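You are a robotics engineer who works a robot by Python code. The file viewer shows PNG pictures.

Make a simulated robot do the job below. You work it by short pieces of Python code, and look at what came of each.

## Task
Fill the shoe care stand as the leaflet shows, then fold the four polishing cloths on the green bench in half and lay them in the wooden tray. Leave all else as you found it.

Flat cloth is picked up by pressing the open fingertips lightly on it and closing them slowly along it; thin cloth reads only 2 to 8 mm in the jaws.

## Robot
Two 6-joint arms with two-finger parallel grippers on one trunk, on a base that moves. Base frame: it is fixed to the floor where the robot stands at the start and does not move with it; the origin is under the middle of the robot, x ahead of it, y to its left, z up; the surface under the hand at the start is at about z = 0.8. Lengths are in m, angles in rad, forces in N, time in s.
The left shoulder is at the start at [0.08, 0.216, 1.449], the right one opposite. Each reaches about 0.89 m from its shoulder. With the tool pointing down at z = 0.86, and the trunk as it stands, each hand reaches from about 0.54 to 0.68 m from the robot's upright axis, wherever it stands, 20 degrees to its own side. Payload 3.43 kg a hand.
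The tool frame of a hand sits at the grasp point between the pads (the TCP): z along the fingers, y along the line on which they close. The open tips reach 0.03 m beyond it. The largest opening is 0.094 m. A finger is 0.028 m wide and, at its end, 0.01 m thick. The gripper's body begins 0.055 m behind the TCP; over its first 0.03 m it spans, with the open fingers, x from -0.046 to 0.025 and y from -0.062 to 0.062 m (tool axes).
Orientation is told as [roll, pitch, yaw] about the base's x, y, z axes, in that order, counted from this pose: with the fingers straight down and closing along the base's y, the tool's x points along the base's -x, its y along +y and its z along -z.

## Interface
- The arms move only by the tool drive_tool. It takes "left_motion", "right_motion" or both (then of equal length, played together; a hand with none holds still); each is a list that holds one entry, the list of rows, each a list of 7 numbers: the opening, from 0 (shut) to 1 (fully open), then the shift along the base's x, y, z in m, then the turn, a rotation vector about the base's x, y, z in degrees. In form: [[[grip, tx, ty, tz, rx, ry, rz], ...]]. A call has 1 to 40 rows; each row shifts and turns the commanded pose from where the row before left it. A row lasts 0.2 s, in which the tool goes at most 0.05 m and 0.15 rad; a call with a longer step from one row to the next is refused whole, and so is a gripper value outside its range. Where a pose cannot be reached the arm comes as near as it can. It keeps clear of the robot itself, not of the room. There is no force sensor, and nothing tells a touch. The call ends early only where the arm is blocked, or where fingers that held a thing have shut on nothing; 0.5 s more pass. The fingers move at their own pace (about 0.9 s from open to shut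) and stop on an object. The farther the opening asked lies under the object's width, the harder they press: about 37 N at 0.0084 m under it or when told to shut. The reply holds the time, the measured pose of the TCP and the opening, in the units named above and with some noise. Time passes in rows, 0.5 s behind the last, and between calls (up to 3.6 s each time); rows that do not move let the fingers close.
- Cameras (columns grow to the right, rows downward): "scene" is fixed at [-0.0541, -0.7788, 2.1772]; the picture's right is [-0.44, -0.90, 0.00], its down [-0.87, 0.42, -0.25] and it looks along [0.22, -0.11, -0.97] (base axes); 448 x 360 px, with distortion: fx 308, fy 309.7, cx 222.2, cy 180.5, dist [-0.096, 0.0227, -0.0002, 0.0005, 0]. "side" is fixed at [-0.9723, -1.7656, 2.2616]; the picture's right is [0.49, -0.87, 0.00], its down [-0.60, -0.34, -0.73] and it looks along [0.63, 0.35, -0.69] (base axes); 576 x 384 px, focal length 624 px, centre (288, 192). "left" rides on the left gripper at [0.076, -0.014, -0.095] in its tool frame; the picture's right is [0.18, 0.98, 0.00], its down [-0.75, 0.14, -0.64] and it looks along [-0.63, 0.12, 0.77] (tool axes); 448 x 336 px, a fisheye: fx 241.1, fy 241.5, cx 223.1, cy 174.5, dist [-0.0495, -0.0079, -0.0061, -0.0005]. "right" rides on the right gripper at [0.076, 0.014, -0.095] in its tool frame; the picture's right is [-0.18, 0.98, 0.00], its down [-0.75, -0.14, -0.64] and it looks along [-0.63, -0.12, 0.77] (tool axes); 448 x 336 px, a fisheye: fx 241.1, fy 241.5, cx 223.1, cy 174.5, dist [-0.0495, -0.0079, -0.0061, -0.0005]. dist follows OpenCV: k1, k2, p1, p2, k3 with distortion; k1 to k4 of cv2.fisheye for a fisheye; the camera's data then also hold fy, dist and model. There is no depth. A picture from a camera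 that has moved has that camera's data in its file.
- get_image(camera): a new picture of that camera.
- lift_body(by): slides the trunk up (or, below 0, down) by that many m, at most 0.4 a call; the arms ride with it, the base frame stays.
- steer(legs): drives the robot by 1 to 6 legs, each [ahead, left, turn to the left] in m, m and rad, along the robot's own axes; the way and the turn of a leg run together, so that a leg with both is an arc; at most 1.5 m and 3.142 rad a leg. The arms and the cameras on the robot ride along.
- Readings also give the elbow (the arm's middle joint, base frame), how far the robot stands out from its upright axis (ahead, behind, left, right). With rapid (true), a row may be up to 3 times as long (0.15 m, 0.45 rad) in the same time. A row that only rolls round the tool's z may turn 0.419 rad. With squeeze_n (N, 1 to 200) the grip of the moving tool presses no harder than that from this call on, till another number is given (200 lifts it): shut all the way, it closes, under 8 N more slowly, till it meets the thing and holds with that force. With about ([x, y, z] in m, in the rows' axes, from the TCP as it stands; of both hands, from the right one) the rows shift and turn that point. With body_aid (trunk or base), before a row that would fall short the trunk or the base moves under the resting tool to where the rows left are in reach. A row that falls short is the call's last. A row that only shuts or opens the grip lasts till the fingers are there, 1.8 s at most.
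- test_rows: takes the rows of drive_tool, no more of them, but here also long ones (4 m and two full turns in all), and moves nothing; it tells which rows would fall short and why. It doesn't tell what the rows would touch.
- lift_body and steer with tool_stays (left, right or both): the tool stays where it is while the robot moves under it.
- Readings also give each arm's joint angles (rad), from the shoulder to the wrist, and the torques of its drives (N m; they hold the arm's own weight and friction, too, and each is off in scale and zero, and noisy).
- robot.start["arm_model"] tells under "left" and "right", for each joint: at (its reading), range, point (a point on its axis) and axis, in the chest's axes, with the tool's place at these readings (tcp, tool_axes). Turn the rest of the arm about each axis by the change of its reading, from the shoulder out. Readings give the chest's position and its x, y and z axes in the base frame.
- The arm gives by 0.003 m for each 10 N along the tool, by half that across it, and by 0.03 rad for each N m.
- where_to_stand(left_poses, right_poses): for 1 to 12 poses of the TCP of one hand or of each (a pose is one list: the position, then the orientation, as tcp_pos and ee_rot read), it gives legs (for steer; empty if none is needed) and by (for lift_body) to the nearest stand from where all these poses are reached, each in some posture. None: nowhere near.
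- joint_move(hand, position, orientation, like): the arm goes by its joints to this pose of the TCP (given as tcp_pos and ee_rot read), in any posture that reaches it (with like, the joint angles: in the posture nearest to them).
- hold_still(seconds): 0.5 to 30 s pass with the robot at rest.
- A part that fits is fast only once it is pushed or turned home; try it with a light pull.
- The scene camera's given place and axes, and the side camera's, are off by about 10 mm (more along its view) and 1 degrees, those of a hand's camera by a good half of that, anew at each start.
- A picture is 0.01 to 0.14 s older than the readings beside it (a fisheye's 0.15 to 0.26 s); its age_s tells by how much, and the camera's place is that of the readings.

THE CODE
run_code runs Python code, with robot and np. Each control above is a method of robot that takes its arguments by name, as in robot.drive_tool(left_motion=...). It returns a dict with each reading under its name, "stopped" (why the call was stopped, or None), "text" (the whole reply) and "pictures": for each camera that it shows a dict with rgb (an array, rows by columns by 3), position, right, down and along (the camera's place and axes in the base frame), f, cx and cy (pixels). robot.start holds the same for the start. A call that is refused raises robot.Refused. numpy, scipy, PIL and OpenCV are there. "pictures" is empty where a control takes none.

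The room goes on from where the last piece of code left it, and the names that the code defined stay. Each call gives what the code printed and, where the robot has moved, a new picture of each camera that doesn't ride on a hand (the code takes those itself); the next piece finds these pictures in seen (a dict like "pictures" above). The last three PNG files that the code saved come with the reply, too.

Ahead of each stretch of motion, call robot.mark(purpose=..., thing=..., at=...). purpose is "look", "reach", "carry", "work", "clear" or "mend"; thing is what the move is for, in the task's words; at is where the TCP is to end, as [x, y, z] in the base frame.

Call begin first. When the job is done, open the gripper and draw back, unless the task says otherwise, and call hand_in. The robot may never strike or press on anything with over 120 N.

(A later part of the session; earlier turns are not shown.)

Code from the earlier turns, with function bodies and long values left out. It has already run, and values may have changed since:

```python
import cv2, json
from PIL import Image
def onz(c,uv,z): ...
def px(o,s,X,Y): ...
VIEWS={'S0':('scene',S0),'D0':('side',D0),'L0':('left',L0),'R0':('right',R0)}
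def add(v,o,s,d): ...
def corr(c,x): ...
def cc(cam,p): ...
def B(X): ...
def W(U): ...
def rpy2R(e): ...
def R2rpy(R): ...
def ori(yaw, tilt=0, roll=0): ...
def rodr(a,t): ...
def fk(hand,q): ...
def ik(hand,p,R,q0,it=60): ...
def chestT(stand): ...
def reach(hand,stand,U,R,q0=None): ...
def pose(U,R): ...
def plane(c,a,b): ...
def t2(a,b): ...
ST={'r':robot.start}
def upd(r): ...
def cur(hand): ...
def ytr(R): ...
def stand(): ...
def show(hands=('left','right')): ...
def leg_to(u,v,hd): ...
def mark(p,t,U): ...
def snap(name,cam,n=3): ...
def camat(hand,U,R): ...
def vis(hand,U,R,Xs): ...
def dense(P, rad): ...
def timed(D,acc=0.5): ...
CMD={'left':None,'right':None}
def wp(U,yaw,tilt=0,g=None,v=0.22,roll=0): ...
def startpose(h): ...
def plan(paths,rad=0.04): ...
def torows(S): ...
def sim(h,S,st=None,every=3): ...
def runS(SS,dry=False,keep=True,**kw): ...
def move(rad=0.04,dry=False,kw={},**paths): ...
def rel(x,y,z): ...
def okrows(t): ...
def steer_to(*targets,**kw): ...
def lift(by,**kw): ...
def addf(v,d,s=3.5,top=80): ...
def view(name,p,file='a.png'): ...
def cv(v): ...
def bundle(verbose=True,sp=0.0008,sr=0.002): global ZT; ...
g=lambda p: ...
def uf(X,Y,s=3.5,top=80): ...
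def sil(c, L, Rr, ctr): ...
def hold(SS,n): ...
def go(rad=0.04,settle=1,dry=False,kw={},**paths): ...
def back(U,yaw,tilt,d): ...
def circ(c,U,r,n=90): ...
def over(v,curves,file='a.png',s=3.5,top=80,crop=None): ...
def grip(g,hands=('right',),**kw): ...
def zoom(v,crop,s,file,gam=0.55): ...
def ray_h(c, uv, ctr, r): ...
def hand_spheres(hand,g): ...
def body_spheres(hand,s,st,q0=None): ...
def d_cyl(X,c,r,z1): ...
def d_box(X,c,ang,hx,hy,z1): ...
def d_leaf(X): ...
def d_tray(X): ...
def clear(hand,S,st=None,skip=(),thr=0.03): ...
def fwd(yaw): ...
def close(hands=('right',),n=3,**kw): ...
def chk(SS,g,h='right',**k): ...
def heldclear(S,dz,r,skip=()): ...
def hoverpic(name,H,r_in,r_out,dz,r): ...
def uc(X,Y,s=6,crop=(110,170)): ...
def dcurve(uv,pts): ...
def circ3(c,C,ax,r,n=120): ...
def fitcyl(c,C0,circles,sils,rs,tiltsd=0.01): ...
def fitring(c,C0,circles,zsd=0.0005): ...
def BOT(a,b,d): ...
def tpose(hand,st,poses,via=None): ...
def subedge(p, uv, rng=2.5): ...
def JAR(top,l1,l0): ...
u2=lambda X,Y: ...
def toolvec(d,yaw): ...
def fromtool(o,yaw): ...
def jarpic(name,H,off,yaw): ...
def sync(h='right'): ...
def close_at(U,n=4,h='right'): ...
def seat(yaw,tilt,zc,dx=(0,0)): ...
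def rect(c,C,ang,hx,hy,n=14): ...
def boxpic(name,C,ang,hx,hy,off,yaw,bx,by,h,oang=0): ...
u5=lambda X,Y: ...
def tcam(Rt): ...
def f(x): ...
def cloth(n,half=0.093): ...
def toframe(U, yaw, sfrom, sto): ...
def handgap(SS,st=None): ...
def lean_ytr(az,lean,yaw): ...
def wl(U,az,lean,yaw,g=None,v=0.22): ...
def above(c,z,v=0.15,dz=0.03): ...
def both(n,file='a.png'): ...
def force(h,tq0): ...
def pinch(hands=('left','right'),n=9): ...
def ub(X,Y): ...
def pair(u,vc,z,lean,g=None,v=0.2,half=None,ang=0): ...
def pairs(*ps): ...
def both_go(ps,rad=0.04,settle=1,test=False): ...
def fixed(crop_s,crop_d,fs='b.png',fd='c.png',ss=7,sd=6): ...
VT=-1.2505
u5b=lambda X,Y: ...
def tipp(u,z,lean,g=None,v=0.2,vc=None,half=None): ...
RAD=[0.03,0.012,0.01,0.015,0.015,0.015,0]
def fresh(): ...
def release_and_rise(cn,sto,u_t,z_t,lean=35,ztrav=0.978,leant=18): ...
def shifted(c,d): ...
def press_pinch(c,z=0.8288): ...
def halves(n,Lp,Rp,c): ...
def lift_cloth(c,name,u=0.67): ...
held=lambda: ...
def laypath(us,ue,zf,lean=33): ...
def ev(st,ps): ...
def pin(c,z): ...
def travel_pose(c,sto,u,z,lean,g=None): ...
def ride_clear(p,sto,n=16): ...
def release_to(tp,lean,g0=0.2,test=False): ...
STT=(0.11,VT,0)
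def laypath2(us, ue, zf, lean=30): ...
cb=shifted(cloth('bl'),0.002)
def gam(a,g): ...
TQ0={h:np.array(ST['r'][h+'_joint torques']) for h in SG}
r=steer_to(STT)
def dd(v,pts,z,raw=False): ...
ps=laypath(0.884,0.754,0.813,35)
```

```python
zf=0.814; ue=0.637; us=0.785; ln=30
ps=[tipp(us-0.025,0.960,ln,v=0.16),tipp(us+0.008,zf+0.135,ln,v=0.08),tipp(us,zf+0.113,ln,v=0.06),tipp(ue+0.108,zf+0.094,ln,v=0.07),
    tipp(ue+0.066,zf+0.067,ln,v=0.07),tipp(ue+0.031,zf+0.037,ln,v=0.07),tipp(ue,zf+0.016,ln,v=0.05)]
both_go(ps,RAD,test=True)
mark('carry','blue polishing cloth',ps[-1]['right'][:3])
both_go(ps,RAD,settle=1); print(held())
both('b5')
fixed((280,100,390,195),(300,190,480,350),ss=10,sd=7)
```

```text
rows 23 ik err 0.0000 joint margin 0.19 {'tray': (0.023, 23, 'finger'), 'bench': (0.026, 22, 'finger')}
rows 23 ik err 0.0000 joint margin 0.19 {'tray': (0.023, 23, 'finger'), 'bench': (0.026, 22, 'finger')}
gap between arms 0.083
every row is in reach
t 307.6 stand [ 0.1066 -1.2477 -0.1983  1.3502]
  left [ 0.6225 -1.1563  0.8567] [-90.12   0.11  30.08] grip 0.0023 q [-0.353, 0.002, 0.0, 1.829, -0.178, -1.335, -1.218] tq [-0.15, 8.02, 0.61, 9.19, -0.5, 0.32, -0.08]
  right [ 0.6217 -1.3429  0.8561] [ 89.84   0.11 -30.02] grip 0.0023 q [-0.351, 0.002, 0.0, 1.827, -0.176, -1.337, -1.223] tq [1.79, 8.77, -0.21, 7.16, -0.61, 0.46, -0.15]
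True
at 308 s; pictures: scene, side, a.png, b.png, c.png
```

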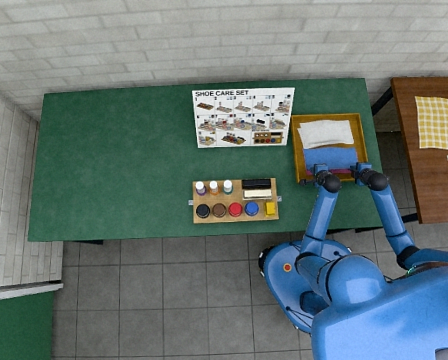

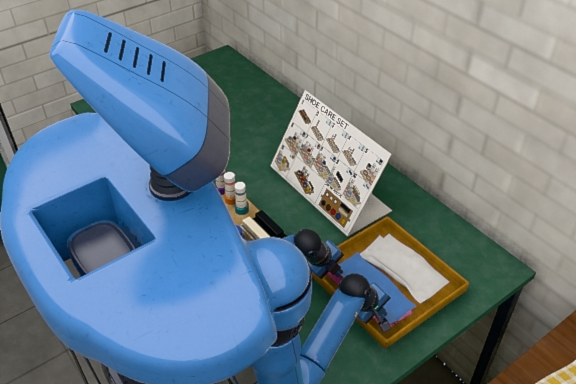

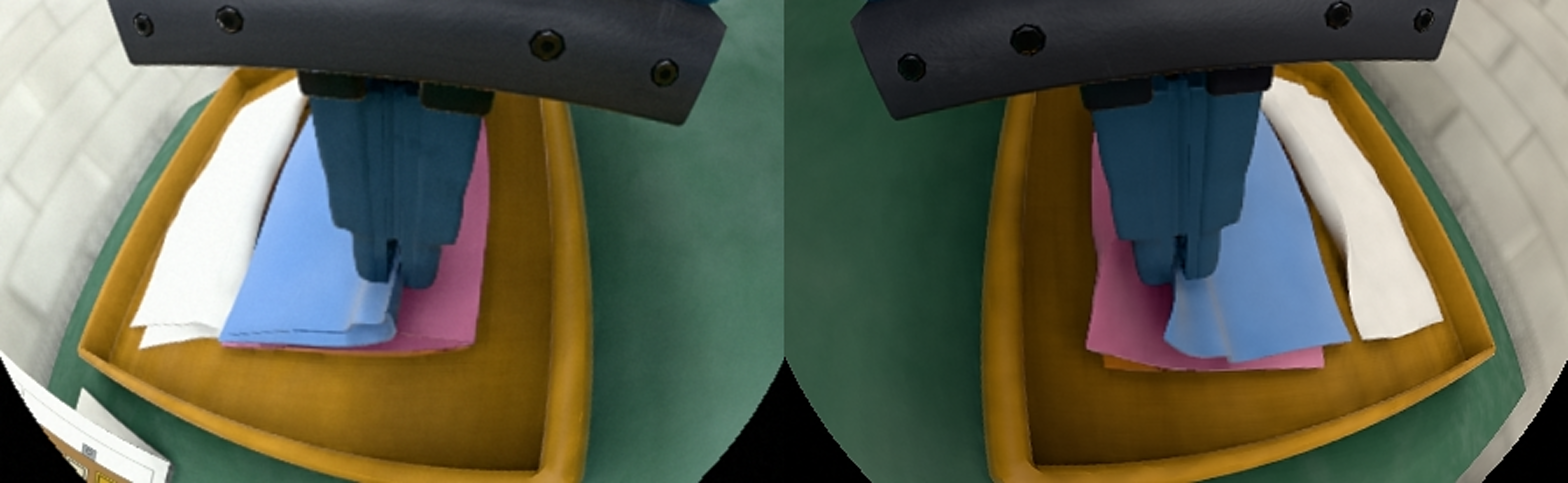

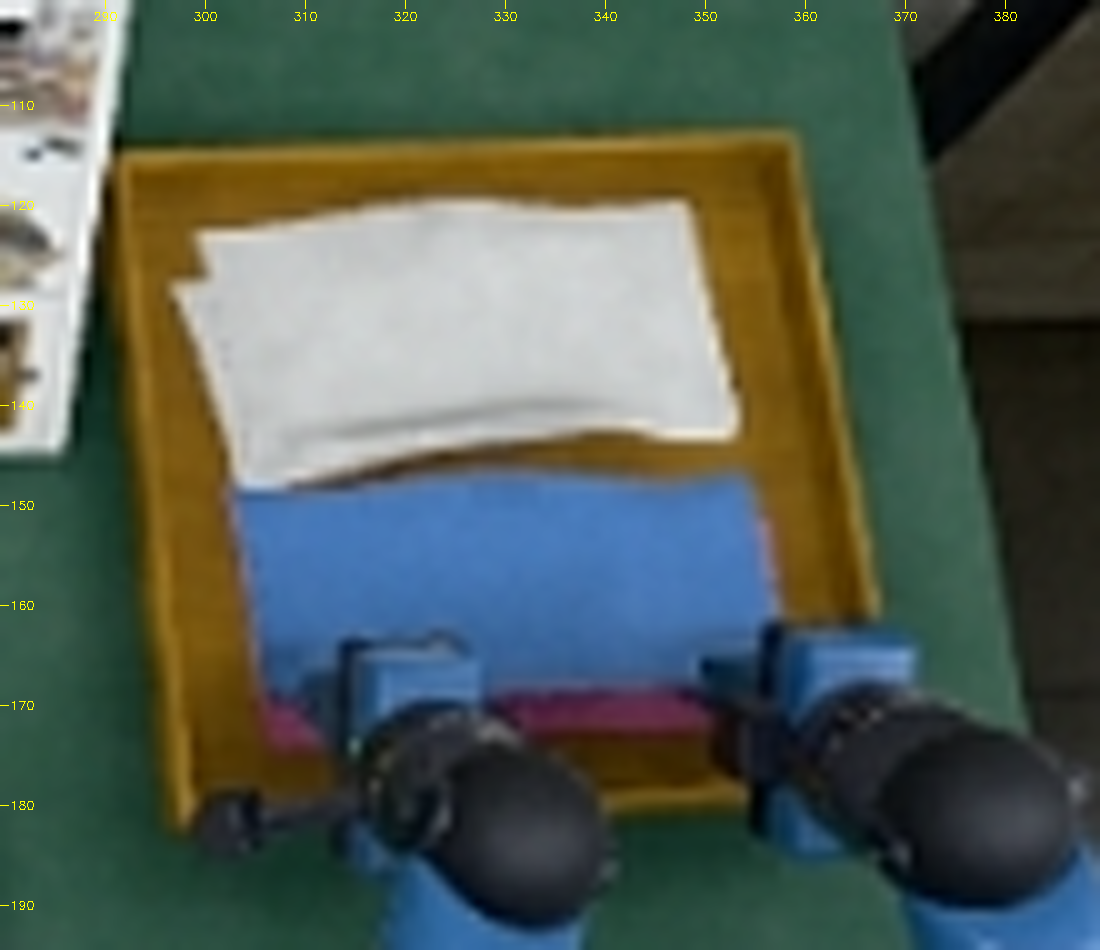

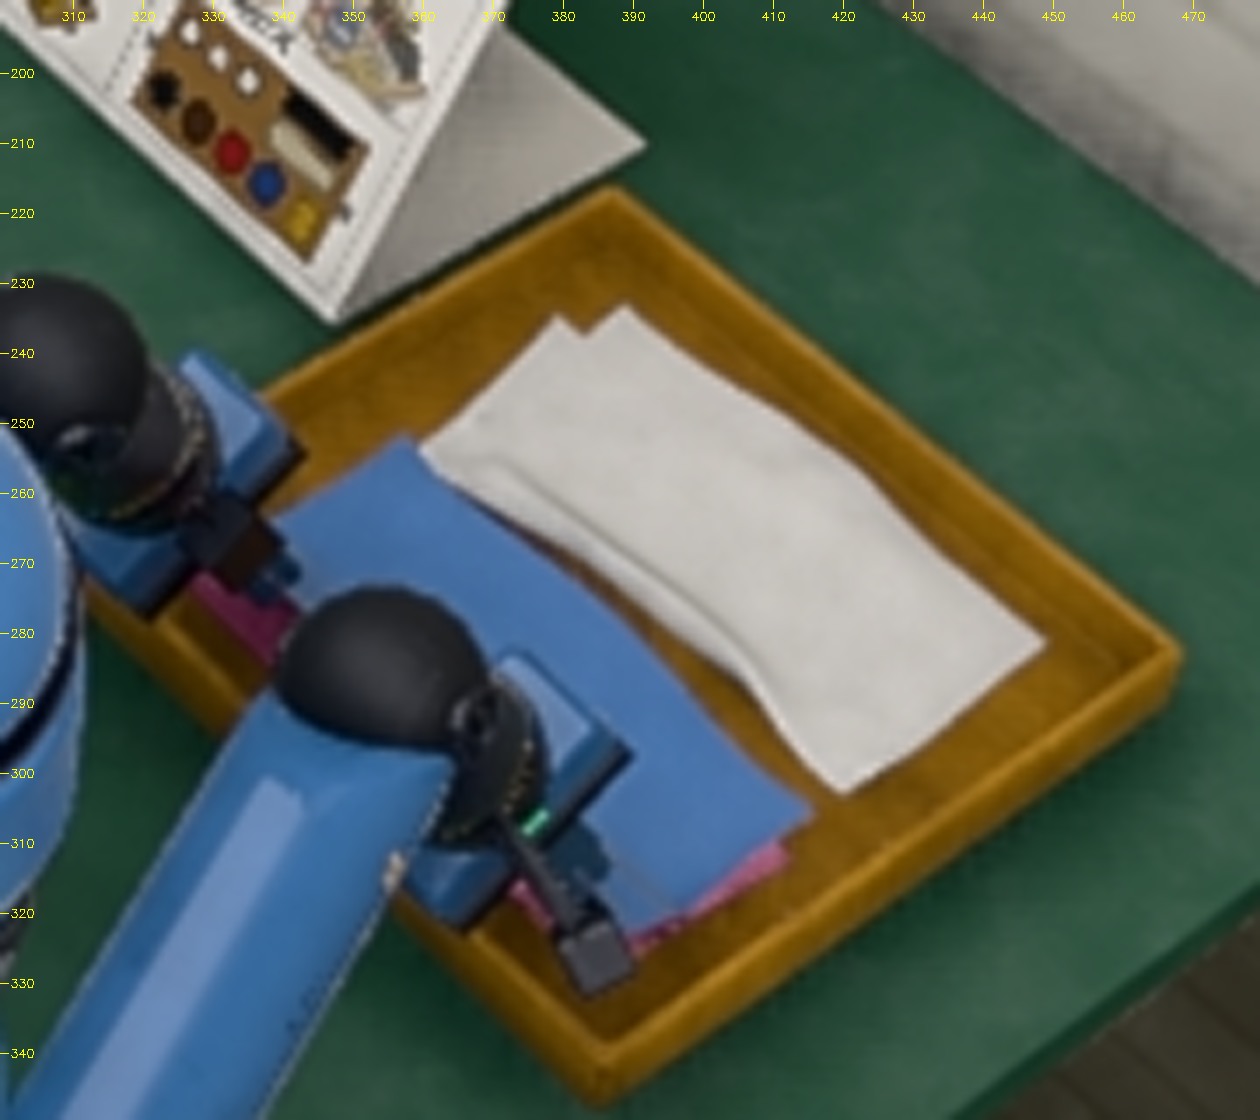

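```python
def tri_views(obs):
    A=np.zeros((3,3)); b=np.zeros(3); Ls=[]
    for v,p in obs:
        c=cv(v); p=p if v in('Sx','Dx') else ub(*p)
        X0=B(onz(c,[p],0.80))[0]; X1=B(onz(c,[p],0.90))[0]; d=(X1-X0)/np.linalg.norm(X1-X0); M=np.eye(3)-np.outer(d,d); w=0.3 if v in('Sx','Dx') else 1
        A+=w*M; b+=w*M@X0; Ls.append((M,X0))
    X=np.linalg.solve(A,b); return X.round(4),[round(float(np.linalg.norm(M@(X-X0))),4) for M,X0 in Ls]
print(tri_views([('Lo_rel',(201,376)),('Lb4',(243,385)),('Lp_rel',(266,306)),('Lp5',(122,323)),('Lb5',(131,326)),('Sx',(298.9,122.6)),('Dx',(388.8,232.7))]))
print(tri_views([('Lo_rel',(219,400)),('Lb4',(261,406)),('Lp_rel',(285,323)),('Lp5',(130,345)),('Lb5',(139,349)),('Sx',(296.4,127.7)),('Dx',(379.3,234.2))]))
print('right corner',tri_views([('Ro_rel',(1367,357)),('Rb4',(1336,379)),('Rp_rel',(1365,447)),('Rp5',(1449,316)),('Rb5',(1443,320)),('Sx',(348.5,119.6)),('Dx',(449.3,281.3))]))
LN=20; a=np.radians(LN); off=np.array([0.03*np.sin(a)-0.017*np.cos(a),0,-0.03*np.cos(a)-0.017*np.sin(a)])   # TCP -> lower finger's end
def lw(u,v,z,sp): return wp(np.array([u,v,z])-off,-90,0,0.2,sp,roll=LN)
a30=np.radians(30); back=np.array([-np.sin(a30),0,np.cos(a30)])
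pl,pr=CMD['left'][:3],CMD['right'][:3]
FIN={'left':wp([0.55,-1.13,0.99],-90,0,1.0,0.2,roll=40),'right':wp([0.55,-1.37,0.99],90,0,1.0,0.2,roll=-40)}
paths={'left':[wp(pl+0.035*back,-90,0,0.2,0.05,roll=30),wp(pl+[-0.02,0,0.065],-90,0,0.2,0.12,roll=28),lw(0.78,-1.148,0.875,0.18),lw(0.806,-1.147,0.835,0.08)],
       'right':[wp(pr+0.035*back,90,0,0.2,0.05,roll=-30),wp(pr+[-0.03,0,0.075],90,0,0.35,0.10,roll=-32),FIN['right'][:7]+[0.08]]}
SS=hold(plan({'left':paths['left']},[0.01,0.03,0.04,0]),0); clear('left',SS['left'],thr=0.06)
SS=hold(plan({'right':paths['right']},[0.01,0.04,0]),0); clear('right',SS['right'],thr=0.06)
print(ev(stand(),[{'left':lw(0.806,-1.147,0.805,0.1),'right':FIN['right']},FIN]))
```

```text
(array([ 0.8779, -1.1239,  0.8062]), [0.0016, 0.0016, 0.0009, 0.0004, 0.0014, 0.0019, 0.0034])
(array([ 0.8522, -1.1093,  0.804 ]), [0.0011, 0.0013, 0.0009, 0.0006, 0.0005, 0.0024, 0.0028])
right corner (array([ 0.8871, -1.371 ,  0.8046]), [0.0012, 0.0006, 0.0006, 0.0013, 0.0005, 0.0035, 0.0009])
rows 13 ik err 0.0000 joint margin 0.42 {'leaflet': (0.055, 13, 'cam'), 'tray': (0.022, 1, 'finger'), 'bench': (0.026, 0, 'finger')}
rows 11 ik err 0.0000 joint margin 0.18 {'tray': (0.022, 1, 'finger'), 'bench': (0.026, 0, 'finger')}
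['l e0.000 m0.82(j3) el0.85 r e0.000 m0.18(j3) el2.38', 'l e0.000 m0.18(j3) el2.38 r e0.000 m0.18(j3) el2.38']
at 308 s; pictures: none, as the robot has not moved
```

```python
mark('clear','blue polishing cloth',FIN['right'][:3])
grip(0.2,('left','right'))
paths={'left':[wp(pl+0.035*back,-90,0,0.2,0.05,roll=30),wp(pl+[-0.02,0,0.065],-90,0,0.2,0.12,roll=28),lw(0.78,-1.148,0.875,0.18),lw(0.806,-1.147,0.832,0.08)],
       'right':[wp(pr+0.035*back,90,0,0.2,0.05,roll=-30),wp(pr+[-0.025,0,0.065],90,0,0.3,0.12,roll=-32),wp([0.57,-1.36,0.96],90,0,0.7,0.06,roll=-37),FIN['right'][:7]+[0.05]]}
SS=hold(plan(paths,[0.01,0.03,0.03,0]),0); handgap(SS)
for h in SS: clear(h,SS[h],thr=0.04)
runS(SS); show()
both('w0')
fixed((280,100,390,195),(300,190,480,350),ss=10,sd=7)
```

```text
t 308.4 stand [ 0.1072 -1.2478 -0.1983  1.3502]
  left [ 0.6222 -1.1552  0.8562] [-90.12   0.23  30.08] grip 0.0185 q [-0.349, 0.0, 0.0, 1.831, -0.176, -1.335, -1.222] tq [-0.86, 7.27, 0.58, 8.78, -0.26, 0.57, 0.04]
  right [ 0.6221 -1.3432  0.8555] [ 89.84   0.11 -30.02] grip 0.0192 q [-0.351, 0.003, 0.0, 1.827, -0.175, -1.335, -1.223] tq [0.08, 8.76, -0.27, 7.22, -0.3, 0.52, -0.08]
gap between arms 0.086
rows 13 ik err 0.0000 joint margin 0.42 {'tray': (0.013, 0, 'finger'), 'bench': (0.022, 0, 'finger')}
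rows 13 ik err 0.0000 joint margin 0.18 {'tray': (0.013, 0, 'finger'), 'bench': (0.022, 0, 'finger')}
t 311.6 stand [ 0.107  -1.2478 -0.1983  1.3502]
  left [ 0.8116 -1.1455  0.866 ] [-90.24  -0.11  20.4 ] grip 0.0185 q [-0.199, 0.635, 0.0, 0.983, -0.073, -1.269, -1.363] tq [-0.85, 17.5, 0.68, 8.37, -0.11, 0.38, 0.02]
  right [ 0.5504 -1.3693  0.9898] [ 90.07  -0.11 -39.82] grip 0.0941 q [-0.389, -0.171, 0.0, 2.384, -0.244, -1.557, -1.267] tq [0.24, 5.31, -0.26, 6.43, -0.32, 0.67, -0.08]
at 312 s; pictures: scene, side, a.png, b.png, c.png
```

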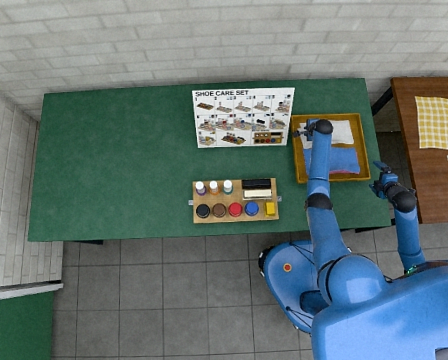

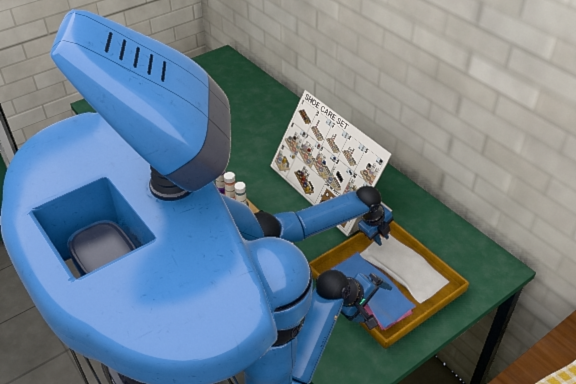

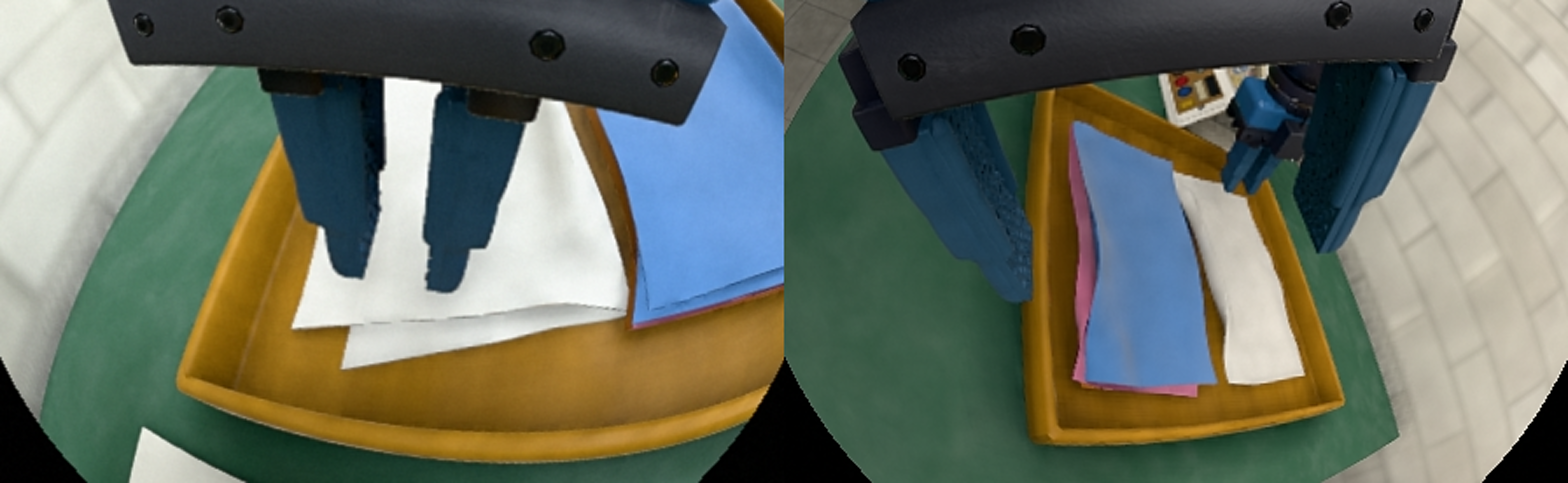

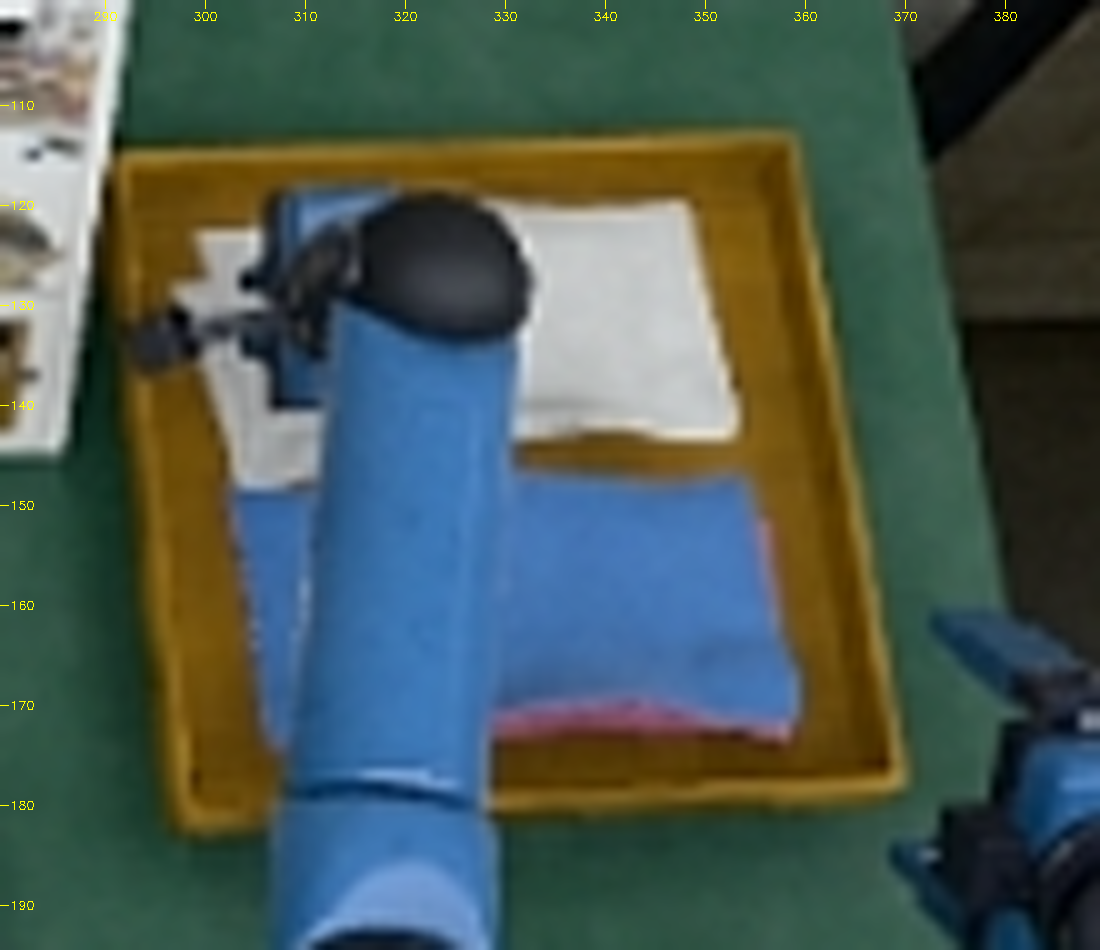

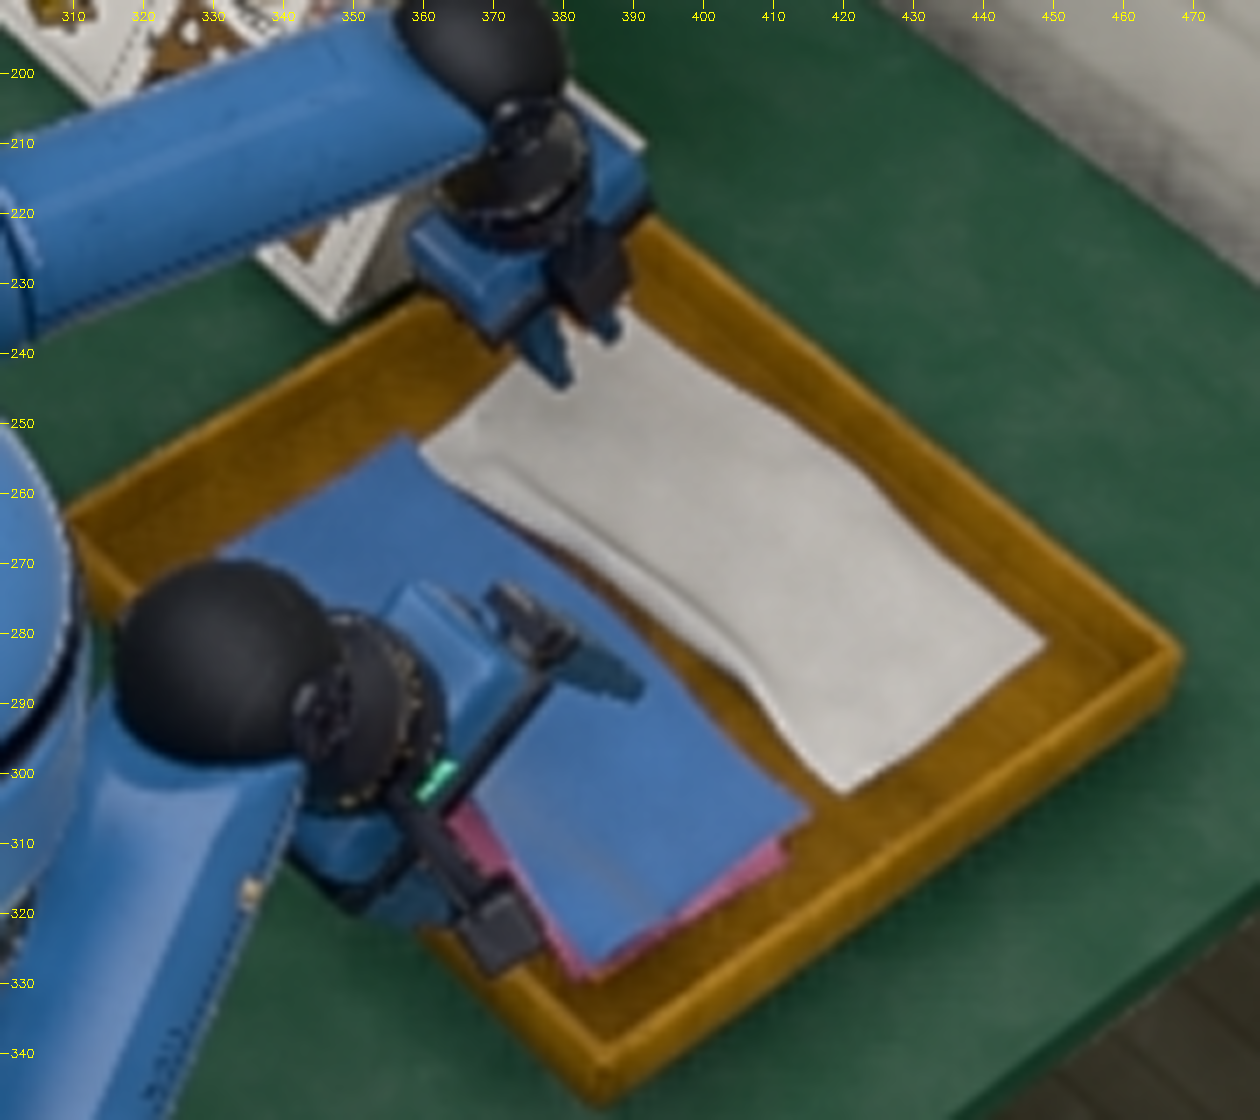

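```python
TQ0['left']=np.array(ST['r']['left_joint torques'])
e=lw(0.782,-1.141,0.804,0.02)
mark('mend','white polishing cloth',e[:3])
go(left=[lw(0.806,-1.147,0.812,0.05),lw(0.806,-1.147,0.804,0.02)],rad=0.002,settle=0)
print('cmd',CMD['left'][:3].round(4),'force',round(force('left',TQ0['left']),1))
both('w1')
```

```text
t 313.1 stand [ 0.1057 -1.2479 -0.1907  1.3503]
  left [ 0.8123 -1.1454  0.8431] [-90.24   0.17  20.51] grip 0.0182 q [-0.197, 0.653, 0.0, 0.876, -0.07, -1.18, -1.36] tq [-1.07, 12.94, 0.55, 4.68, 0.21, 0.0, 0.01]
cmd [ 0.8117 -1.147   0.838 ] force 7.8
at 313 s; pictures: scene, side, a.png
```

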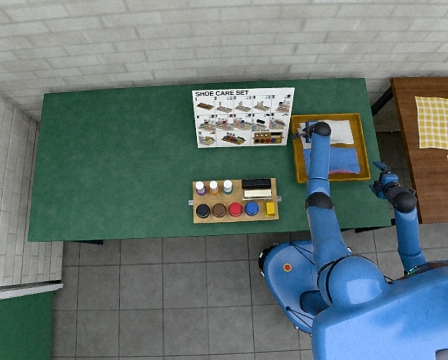

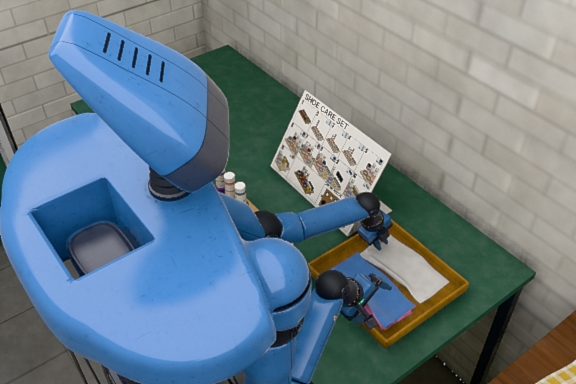

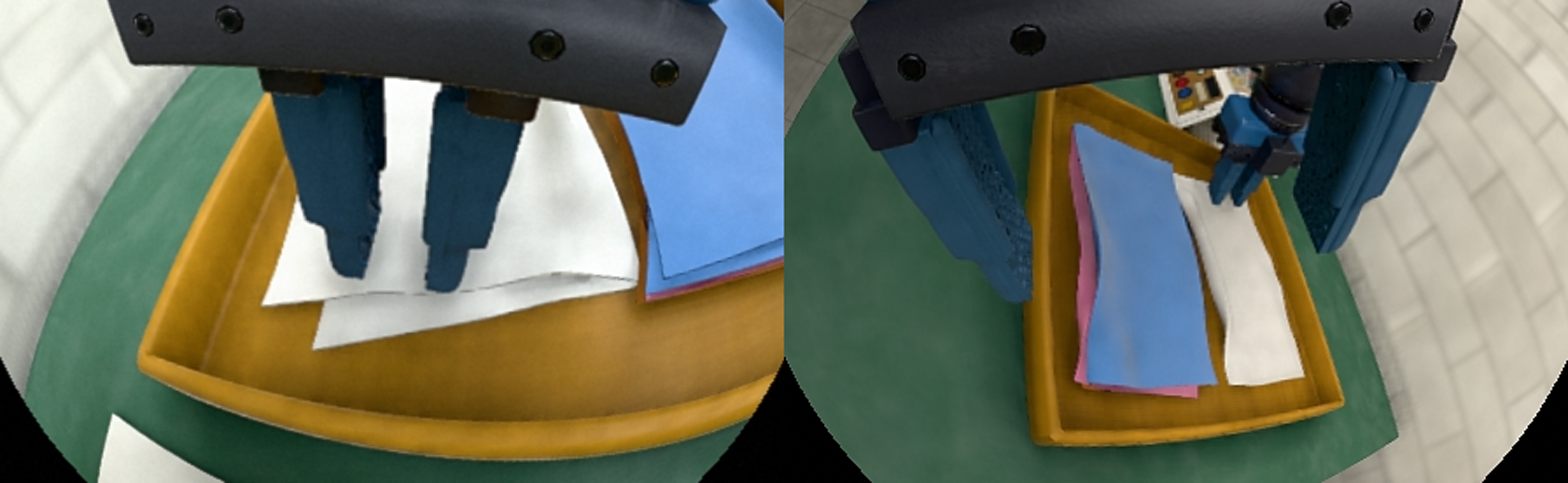

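```python
go(left=[lw(0.804,-1.1455,0.8072,0.02),lw(0.784,-1.140,0.8072,0.022)],rad=0.001,settle=0)
print('cmd',CMD['left'][:3].round(4),'force',round(force('left',TQ0['left']),1))
both('w2')
fixed((280,100,390,195),(300,190,480,350),ss=10,sd=7)
```

```text
t 314.6 stand [ 0.1067 -1.2479 -0.1983  1.3502]
  left [ 0.791  -1.1385  0.8434] [-90.24   0.29  20.4 ] grip 0.0182 q [-0.192, 0.559, 0.0, 1.044, -0.065, -1.251, -1.37] tq [-0.57, 13.43, 0.48, 6.86, -0.07, -0.11, 0.0]
cmd [ 0.7897 -1.14    0.8412] force 5.8
at 315 s; pictures: scene, side, a.png, b.png, c.png
```

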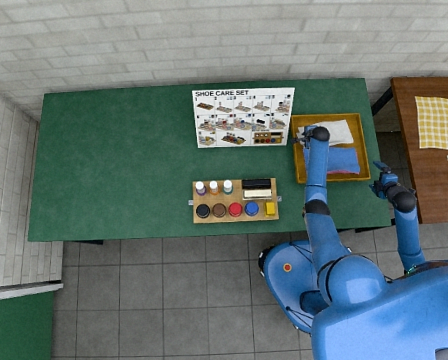

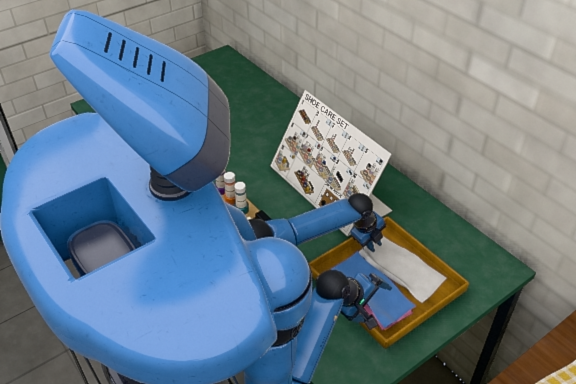

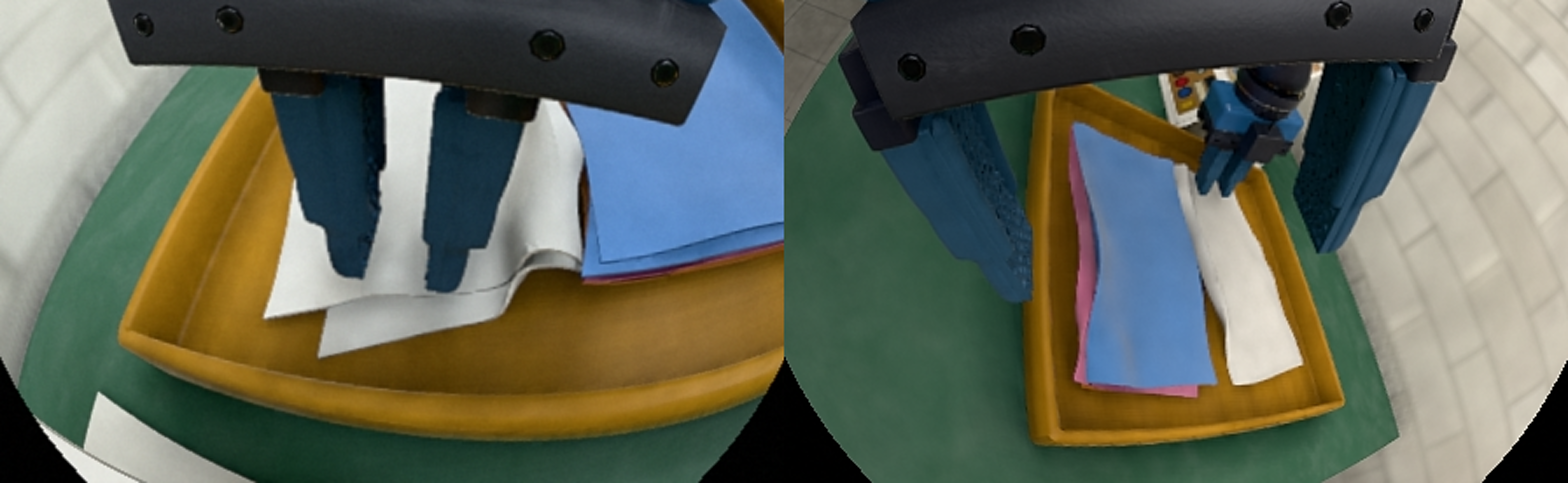

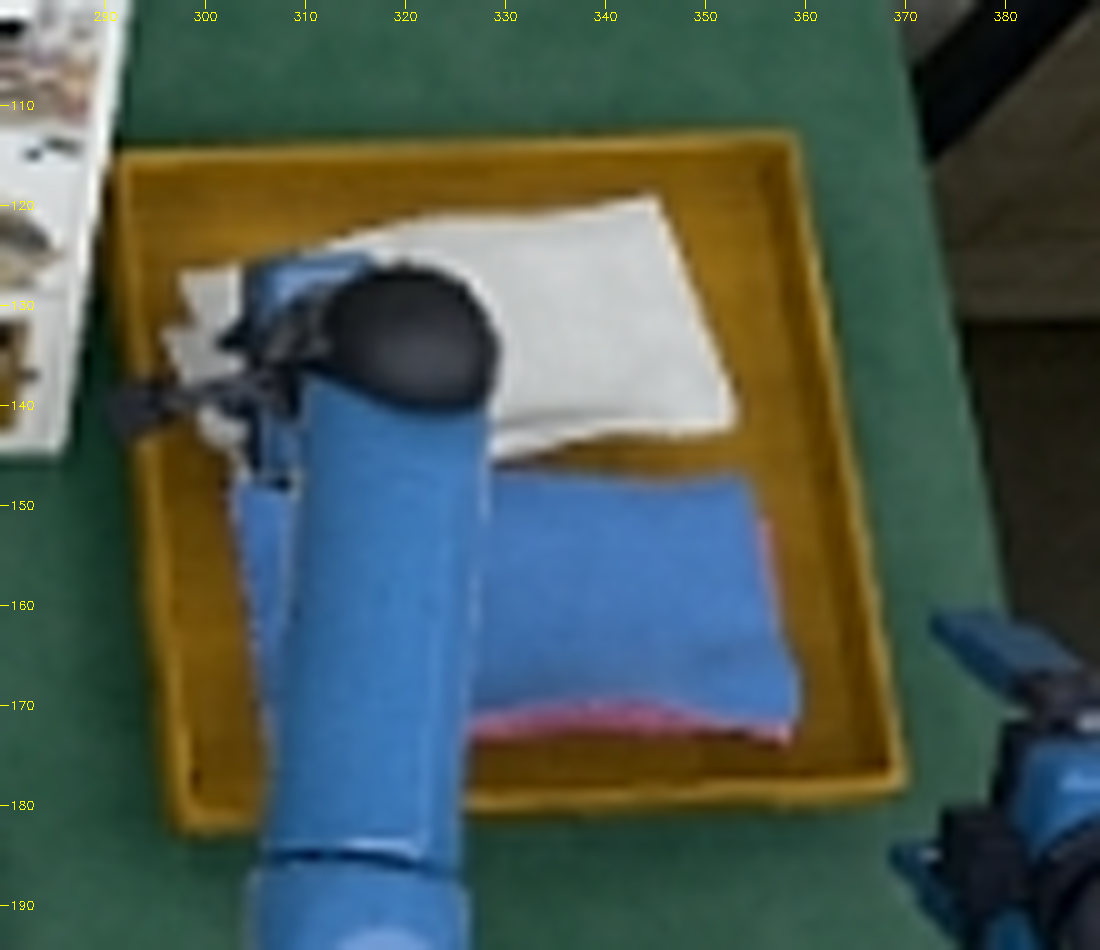

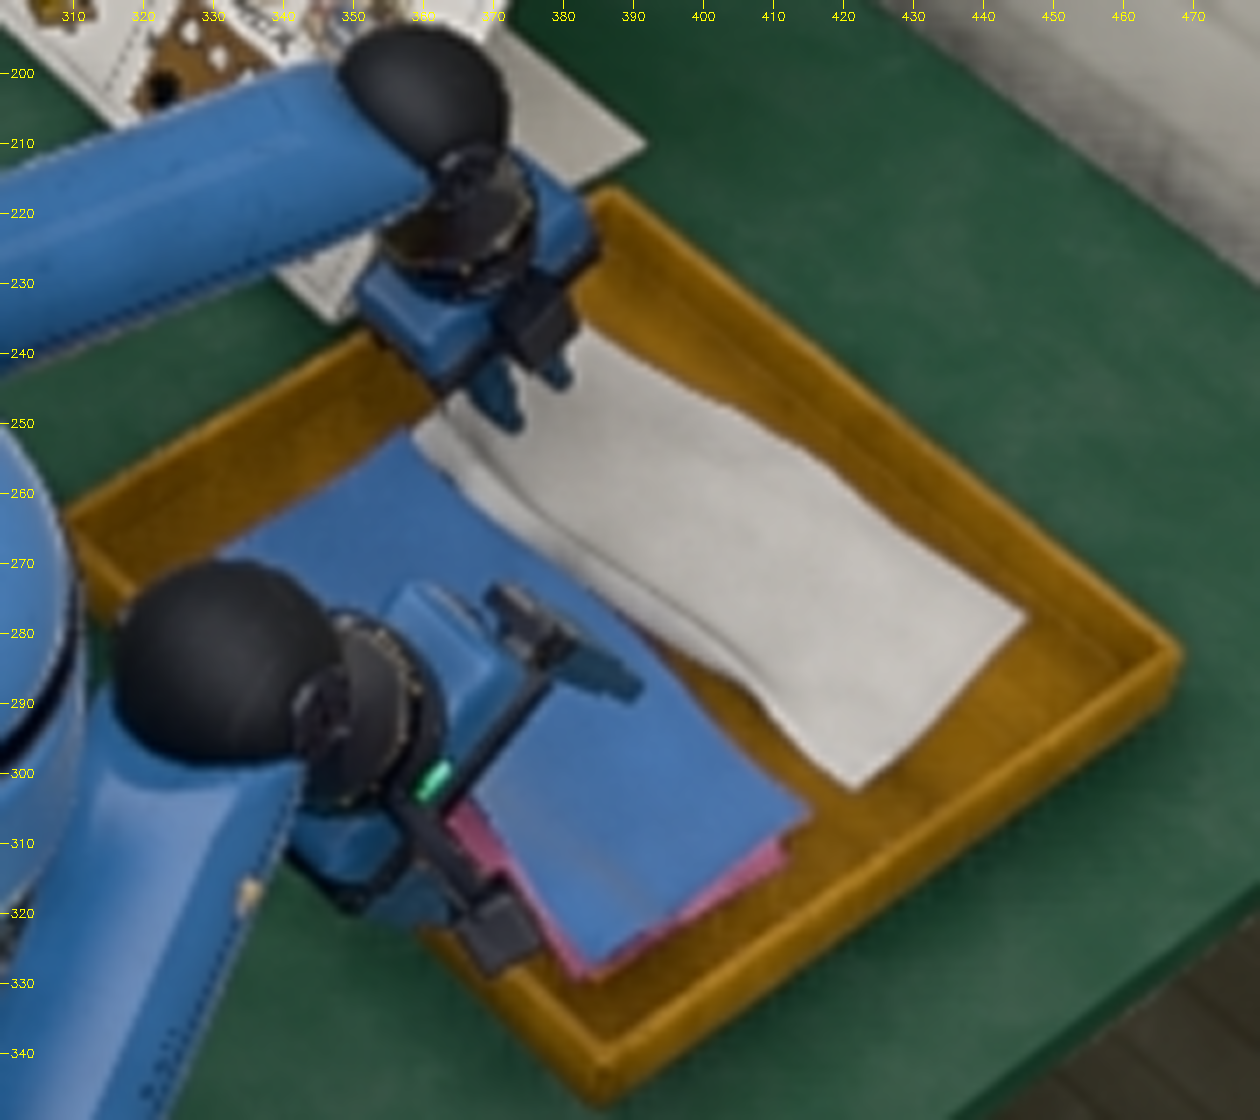

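```python
def lw2(u,v,z,sp,ln=27,g=0.0):
    a=np.radians(ln); o=0.0078
    of=np.array([0.03*np.sin(a)-o*np.cos(a),0,-0.03*np.cos(a)-o*np.sin(a)])
    return wp(np.array([u,v,z])-of,-90,0,g,sp,roll=ln)
for ln in (20,24,27,30): print(ln,ev(stand(),[{'left':lw2(0.87,-1.143,0.806,0.1,ln),'right':FIN['right']}]))
dd('Lw1',[(262,306),(312,350)],0.8075); dd('Lw2',[(263,319),(318,358)],0.8075)
dd('Lw1',[(325,300),(297,205)],0.8075)
P=[lw(0.808,-1.147,0.8075,0.025),lw(0.811,-1.147,0.828,0.05),lw2(0.866,-1.143,0.826,0.06,24,0.0)]
SS=hold(plan({'left':P},[0.001,0.008,0]),0); clear('left',SS['left'],thr=0.06); print(SS['left'].round(4))
```

```text
20 ['l e0.019 m0.05(j3) el0.08 r e0.000 m0.18(j3) el2.38']
24 ['l e0.003 m0.24(j3) el0.28 r e0.000 m0.18(j3) el2.38']
27 ['l e0.000 m0.41(j3) el0.44 r e0.000 m0.18(j3) el2.38']
30 ['l e0.000 m0.54(j3) el0.58 r e0.000 m0.18(j3) el2.38']
Lw1 [[0.878, -1.124], [0.85, -1.109]] gap 0.032
Lw2 [[0.854, -1.112], [0.826, -1.1]] gap 0.031
Lw1 [[0.85, -1.128], [0.879, -1.174]] gap 0.054
rows 11 ik err 0.0000 joint margin 0.52 {'leaflet': (0.01, 11, 'cam'), 'tray': (0.019, 11, 'finger'), 'bench': (0.007, 0, 'finger')}
[[  0.7897  -1.14     0.8412 -90.       0.      20.       0.2   ]
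 [  0.7943  -1.1413   0.8413 -90.       0.      20.       0.2   ]
 [  0.7989  -1.1427   0.8413 -90.       0.      20.       0.2   ]
 [  0.8036  -1.144    0.8414 -90.       0.      20.       0.2   ]
 [  0.8082  -1.1454   0.8414 -90.       0.      20.       0.2   ]
 [  0.8128  -1.1467   0.8415 -90.       0.      20.       0.2   ]
 [  0.8149  -1.147    0.8498 -90.       0.      20.       0.2   ]
 [  0.8176  -1.1469   0.8591 -90.       0.      20.1198   0.194 ]
 [  0.8282  -1.146    0.8606 -90.       0.      21.0388   0.1481]
 [  0.8396  -1.1449   0.8592 -90.       0.      22.0737   0.0963]
 [  0.8511  -1.1439   0.8578 -90.       0.      23.1086   0.0446]
 [  0.8609  -1.143    0.8566 -90.       0.      24.       0.    ]]
at 315 s; pictures: none, as the robot has not moved
```

```python
def lw3(u,v,z,sp,ln=33,yaw=-78,g=0.0):
    R=ori(yaw,0,ln); cands=[B(R@np.array([0,s*0.0078,0.03])) for s in (1,-1)]; of=min(cands,key=lambda x:x[2])
    return wp(np.array([u,v,z])-of,yaw,0,g,sp,roll=ln)
for yaw in (-90,-80,-72):
  for ln in (30,36):
    for v in (-1.15,-1.165):
        S=np.array([lw3(0.871,v,0.826,0.1,ln,yaw)[:7],lw3(0.871,v,0.806,0.1,ln,yaw)[:7],lw3(0.861,v+0.013,0.806,0.1,ln,yaw)[:7]])
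        print(yaw,ln,v,end=' '); clear('left',S,st=stand(),thr=0.06,skip=('bench',))
print(lw3(0.871,-1.16,0.806,0.1),lw2(0.871,-1.16,0.806,0.1,33))
W1=VIEWS['Rp_rel'][1]['rgb'][::-1,::-1].astype(float).mean(2); W2=VIEWS['Lp4'][1]['rgb'][::-1,::-1].astype(float).mean(2)
def enh(a,lo,hi): return np.clip((a-lo)/(hi-lo),0,1)*255
a1=W1[160:336,200:360]; m=np.median(a1[a1>170]); a2=VIEWS['Lw0'][1]['rgb'][::-1,::-1].astype(float).mean(2)[100:276,150:380]; m2=np.median(a2[a2>170])
Image.fromarray(cv2.resize(np.hstack([enh(a1,m-22,m+14),enh(a2,m2-25,m2+12)]).astype(np.uint8),None,fx=4,fy=4,interpolation=cv2.INTER_CUBIC)).save('a.png')
```

```text
-90 30 -1.15 rows 2 ik err 0.0000 joint margin 0.51 {'leaflet': (0.005, 1, 'cam'), 'tray': (0.015, 1, 'finger')}
-90 30 -1.165 rows 2 ik err 0.0000 joint margin 0.45 {'leaflet': (0.014, 2, 'cam'), 'tray': (0.015, 1, 'finger')}
-90 36 -1.15 rows 2 ik err 0.0000 joint margin 0.67 {'leaflet': (0.011, 1, 'cam'), 'tray': (0.016, 0, 'finger')}
-90 36 -1.165 rows 2 ik err 0.0000 joint margin 0.63 {'leaflet': (0.019, 1, 'cam'), 'tray': (0.016, 0, 'finger')}
-80 30 -1.15 rows 2 ik err 0.0000 joint margin 0.40 {'leaflet': (0.022, 1, 'cam'), 'tray': (0.013, 1, 'finger')}
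-80 30 -1.165 rows 2 ik err 0.0000 joint margin 0.27 {'leaflet': (0.03, 2, 'cam'), 'tray': (0.013, 1, 'finger')}
-80 36 -1.15 rows 2 ik err 0.0000 joint margin 0.59 {'leaflet': (0.028, 1, 'cam'), 'tray': (0.015, 1, 'finger')}
-80 36 -1.165 rows 2 ik err 0.0000 joint margin 0.54 {'leaflet': (0.036, 2, 'cam'), 'tray': (0.015, 1, 'finger')}
-72 30 -1.15 rows 2 ik err 0.6607 joint margin 0.00 {'leaflet': (0.035, 1, 'cam'), 'tray': (0.013, 1, 'finger')}
-72 30 -1.165 rows 2 ik err 0.0079 joint margin 0.26 {'leaflet': (0.043, 2, 'cam'), 'tray': (0.013, 1, 'finger')}
-72 36 -1.15 rows 2 ik err 0.0000 joint margin 0.46 {'leaflet': (0.042, 2, 'cam'), 'tray': (0.014, 1, 'finger')}
-72 36 -1.165 rows 2 ik err 0.0000 joint margin 0.36 {'leaflet': (0.05, 2, 'cam'), 'tray': (0.014, 1, 'finger')}
[np.float64(0.8614165591489888), np.float64(-1.162037023236259), np.float64(0.8354083015114799), -78, 0, 33, 0.0, 0.1] [np.float64(0.8612024593795234), np.float64(-1.16), np.float64(0.8354083015114799), -90, 0, 33, 0.0, 0.1]
at 315 s; pictures: a.png
```

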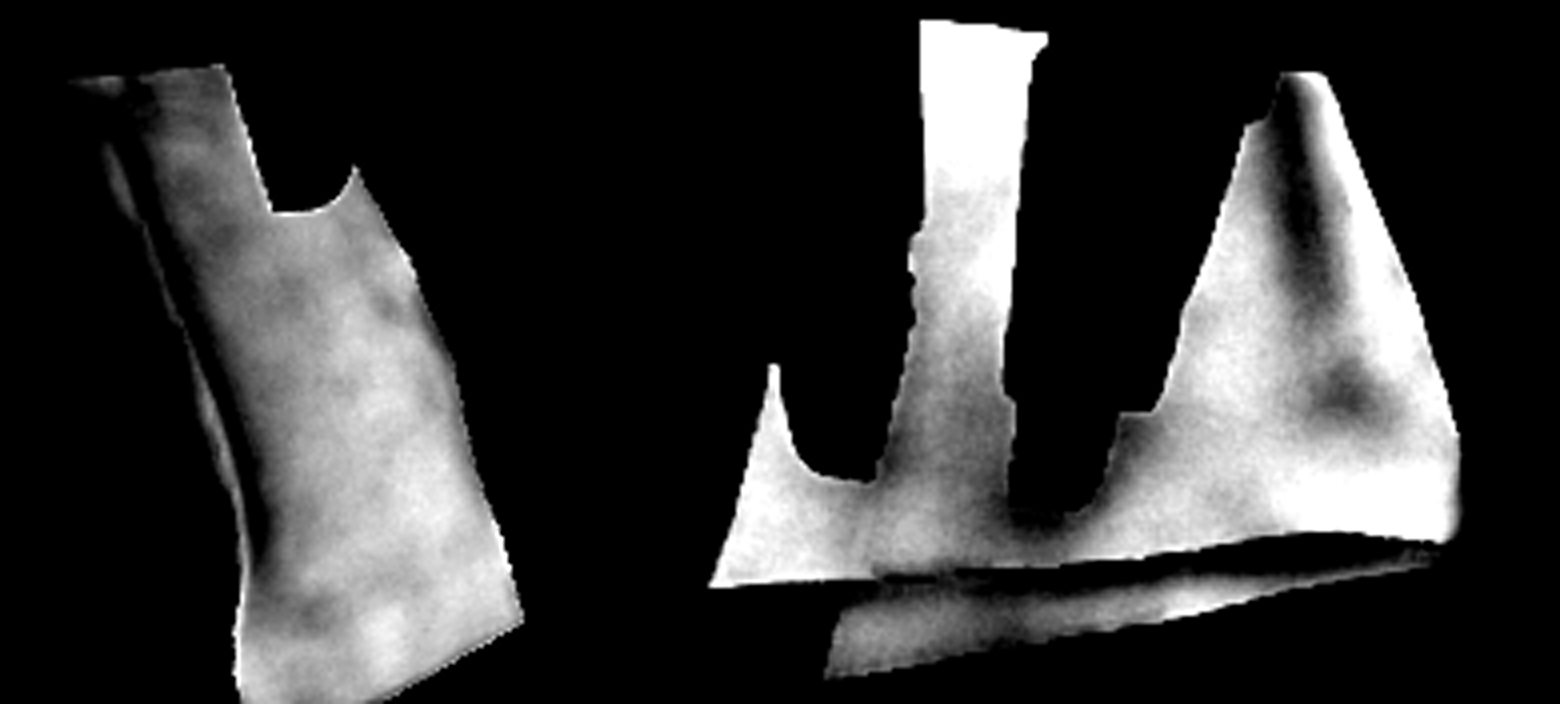

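```python
L3=lambda u,v,z,sp: lw3(u,v,z,sp,35,-80)
P=[lw(0.8085,-1.148,0.8075,0.025),lw(0.811,-1.149,0.83,0.05),L3(0.866,-1.152,0.826,0.07)]
SS=hold(plan({'left':P},[0.001,0.008,0]),0); clear('left',SS['left'],thr=0.04)
mark('mend','white polishing cloth',L3(0.861,-1.14,0.806,0)[:3])
runS(SS); show(('left',))
both('w3')
fixed((280,100,390,195),(300,190,480,350),ss=10,sd=7)
```

```text
rows 16 ik err 0.0000 joint margin 0.74 {'tray': (0.02, 16, 'finger'), 'bench': (0.007, 0, 'finger')}
t 318.3 stand [ 0.1072 -1.2478 -0.1983  1.3502]
  left [ 0.8561 -1.1528  0.855 ] [-79.92   0.17  35.12] grip 0.0 q [-0.246, 0.682, 0.0, 0.784, -0.3, -0.918, -1.03] tq [-1.17, 17.21, 0.8, 9.16, -0.33, 0.6, 0.02]
at 318 s; pictures: scene, side, a.png, b.png, c.png
```

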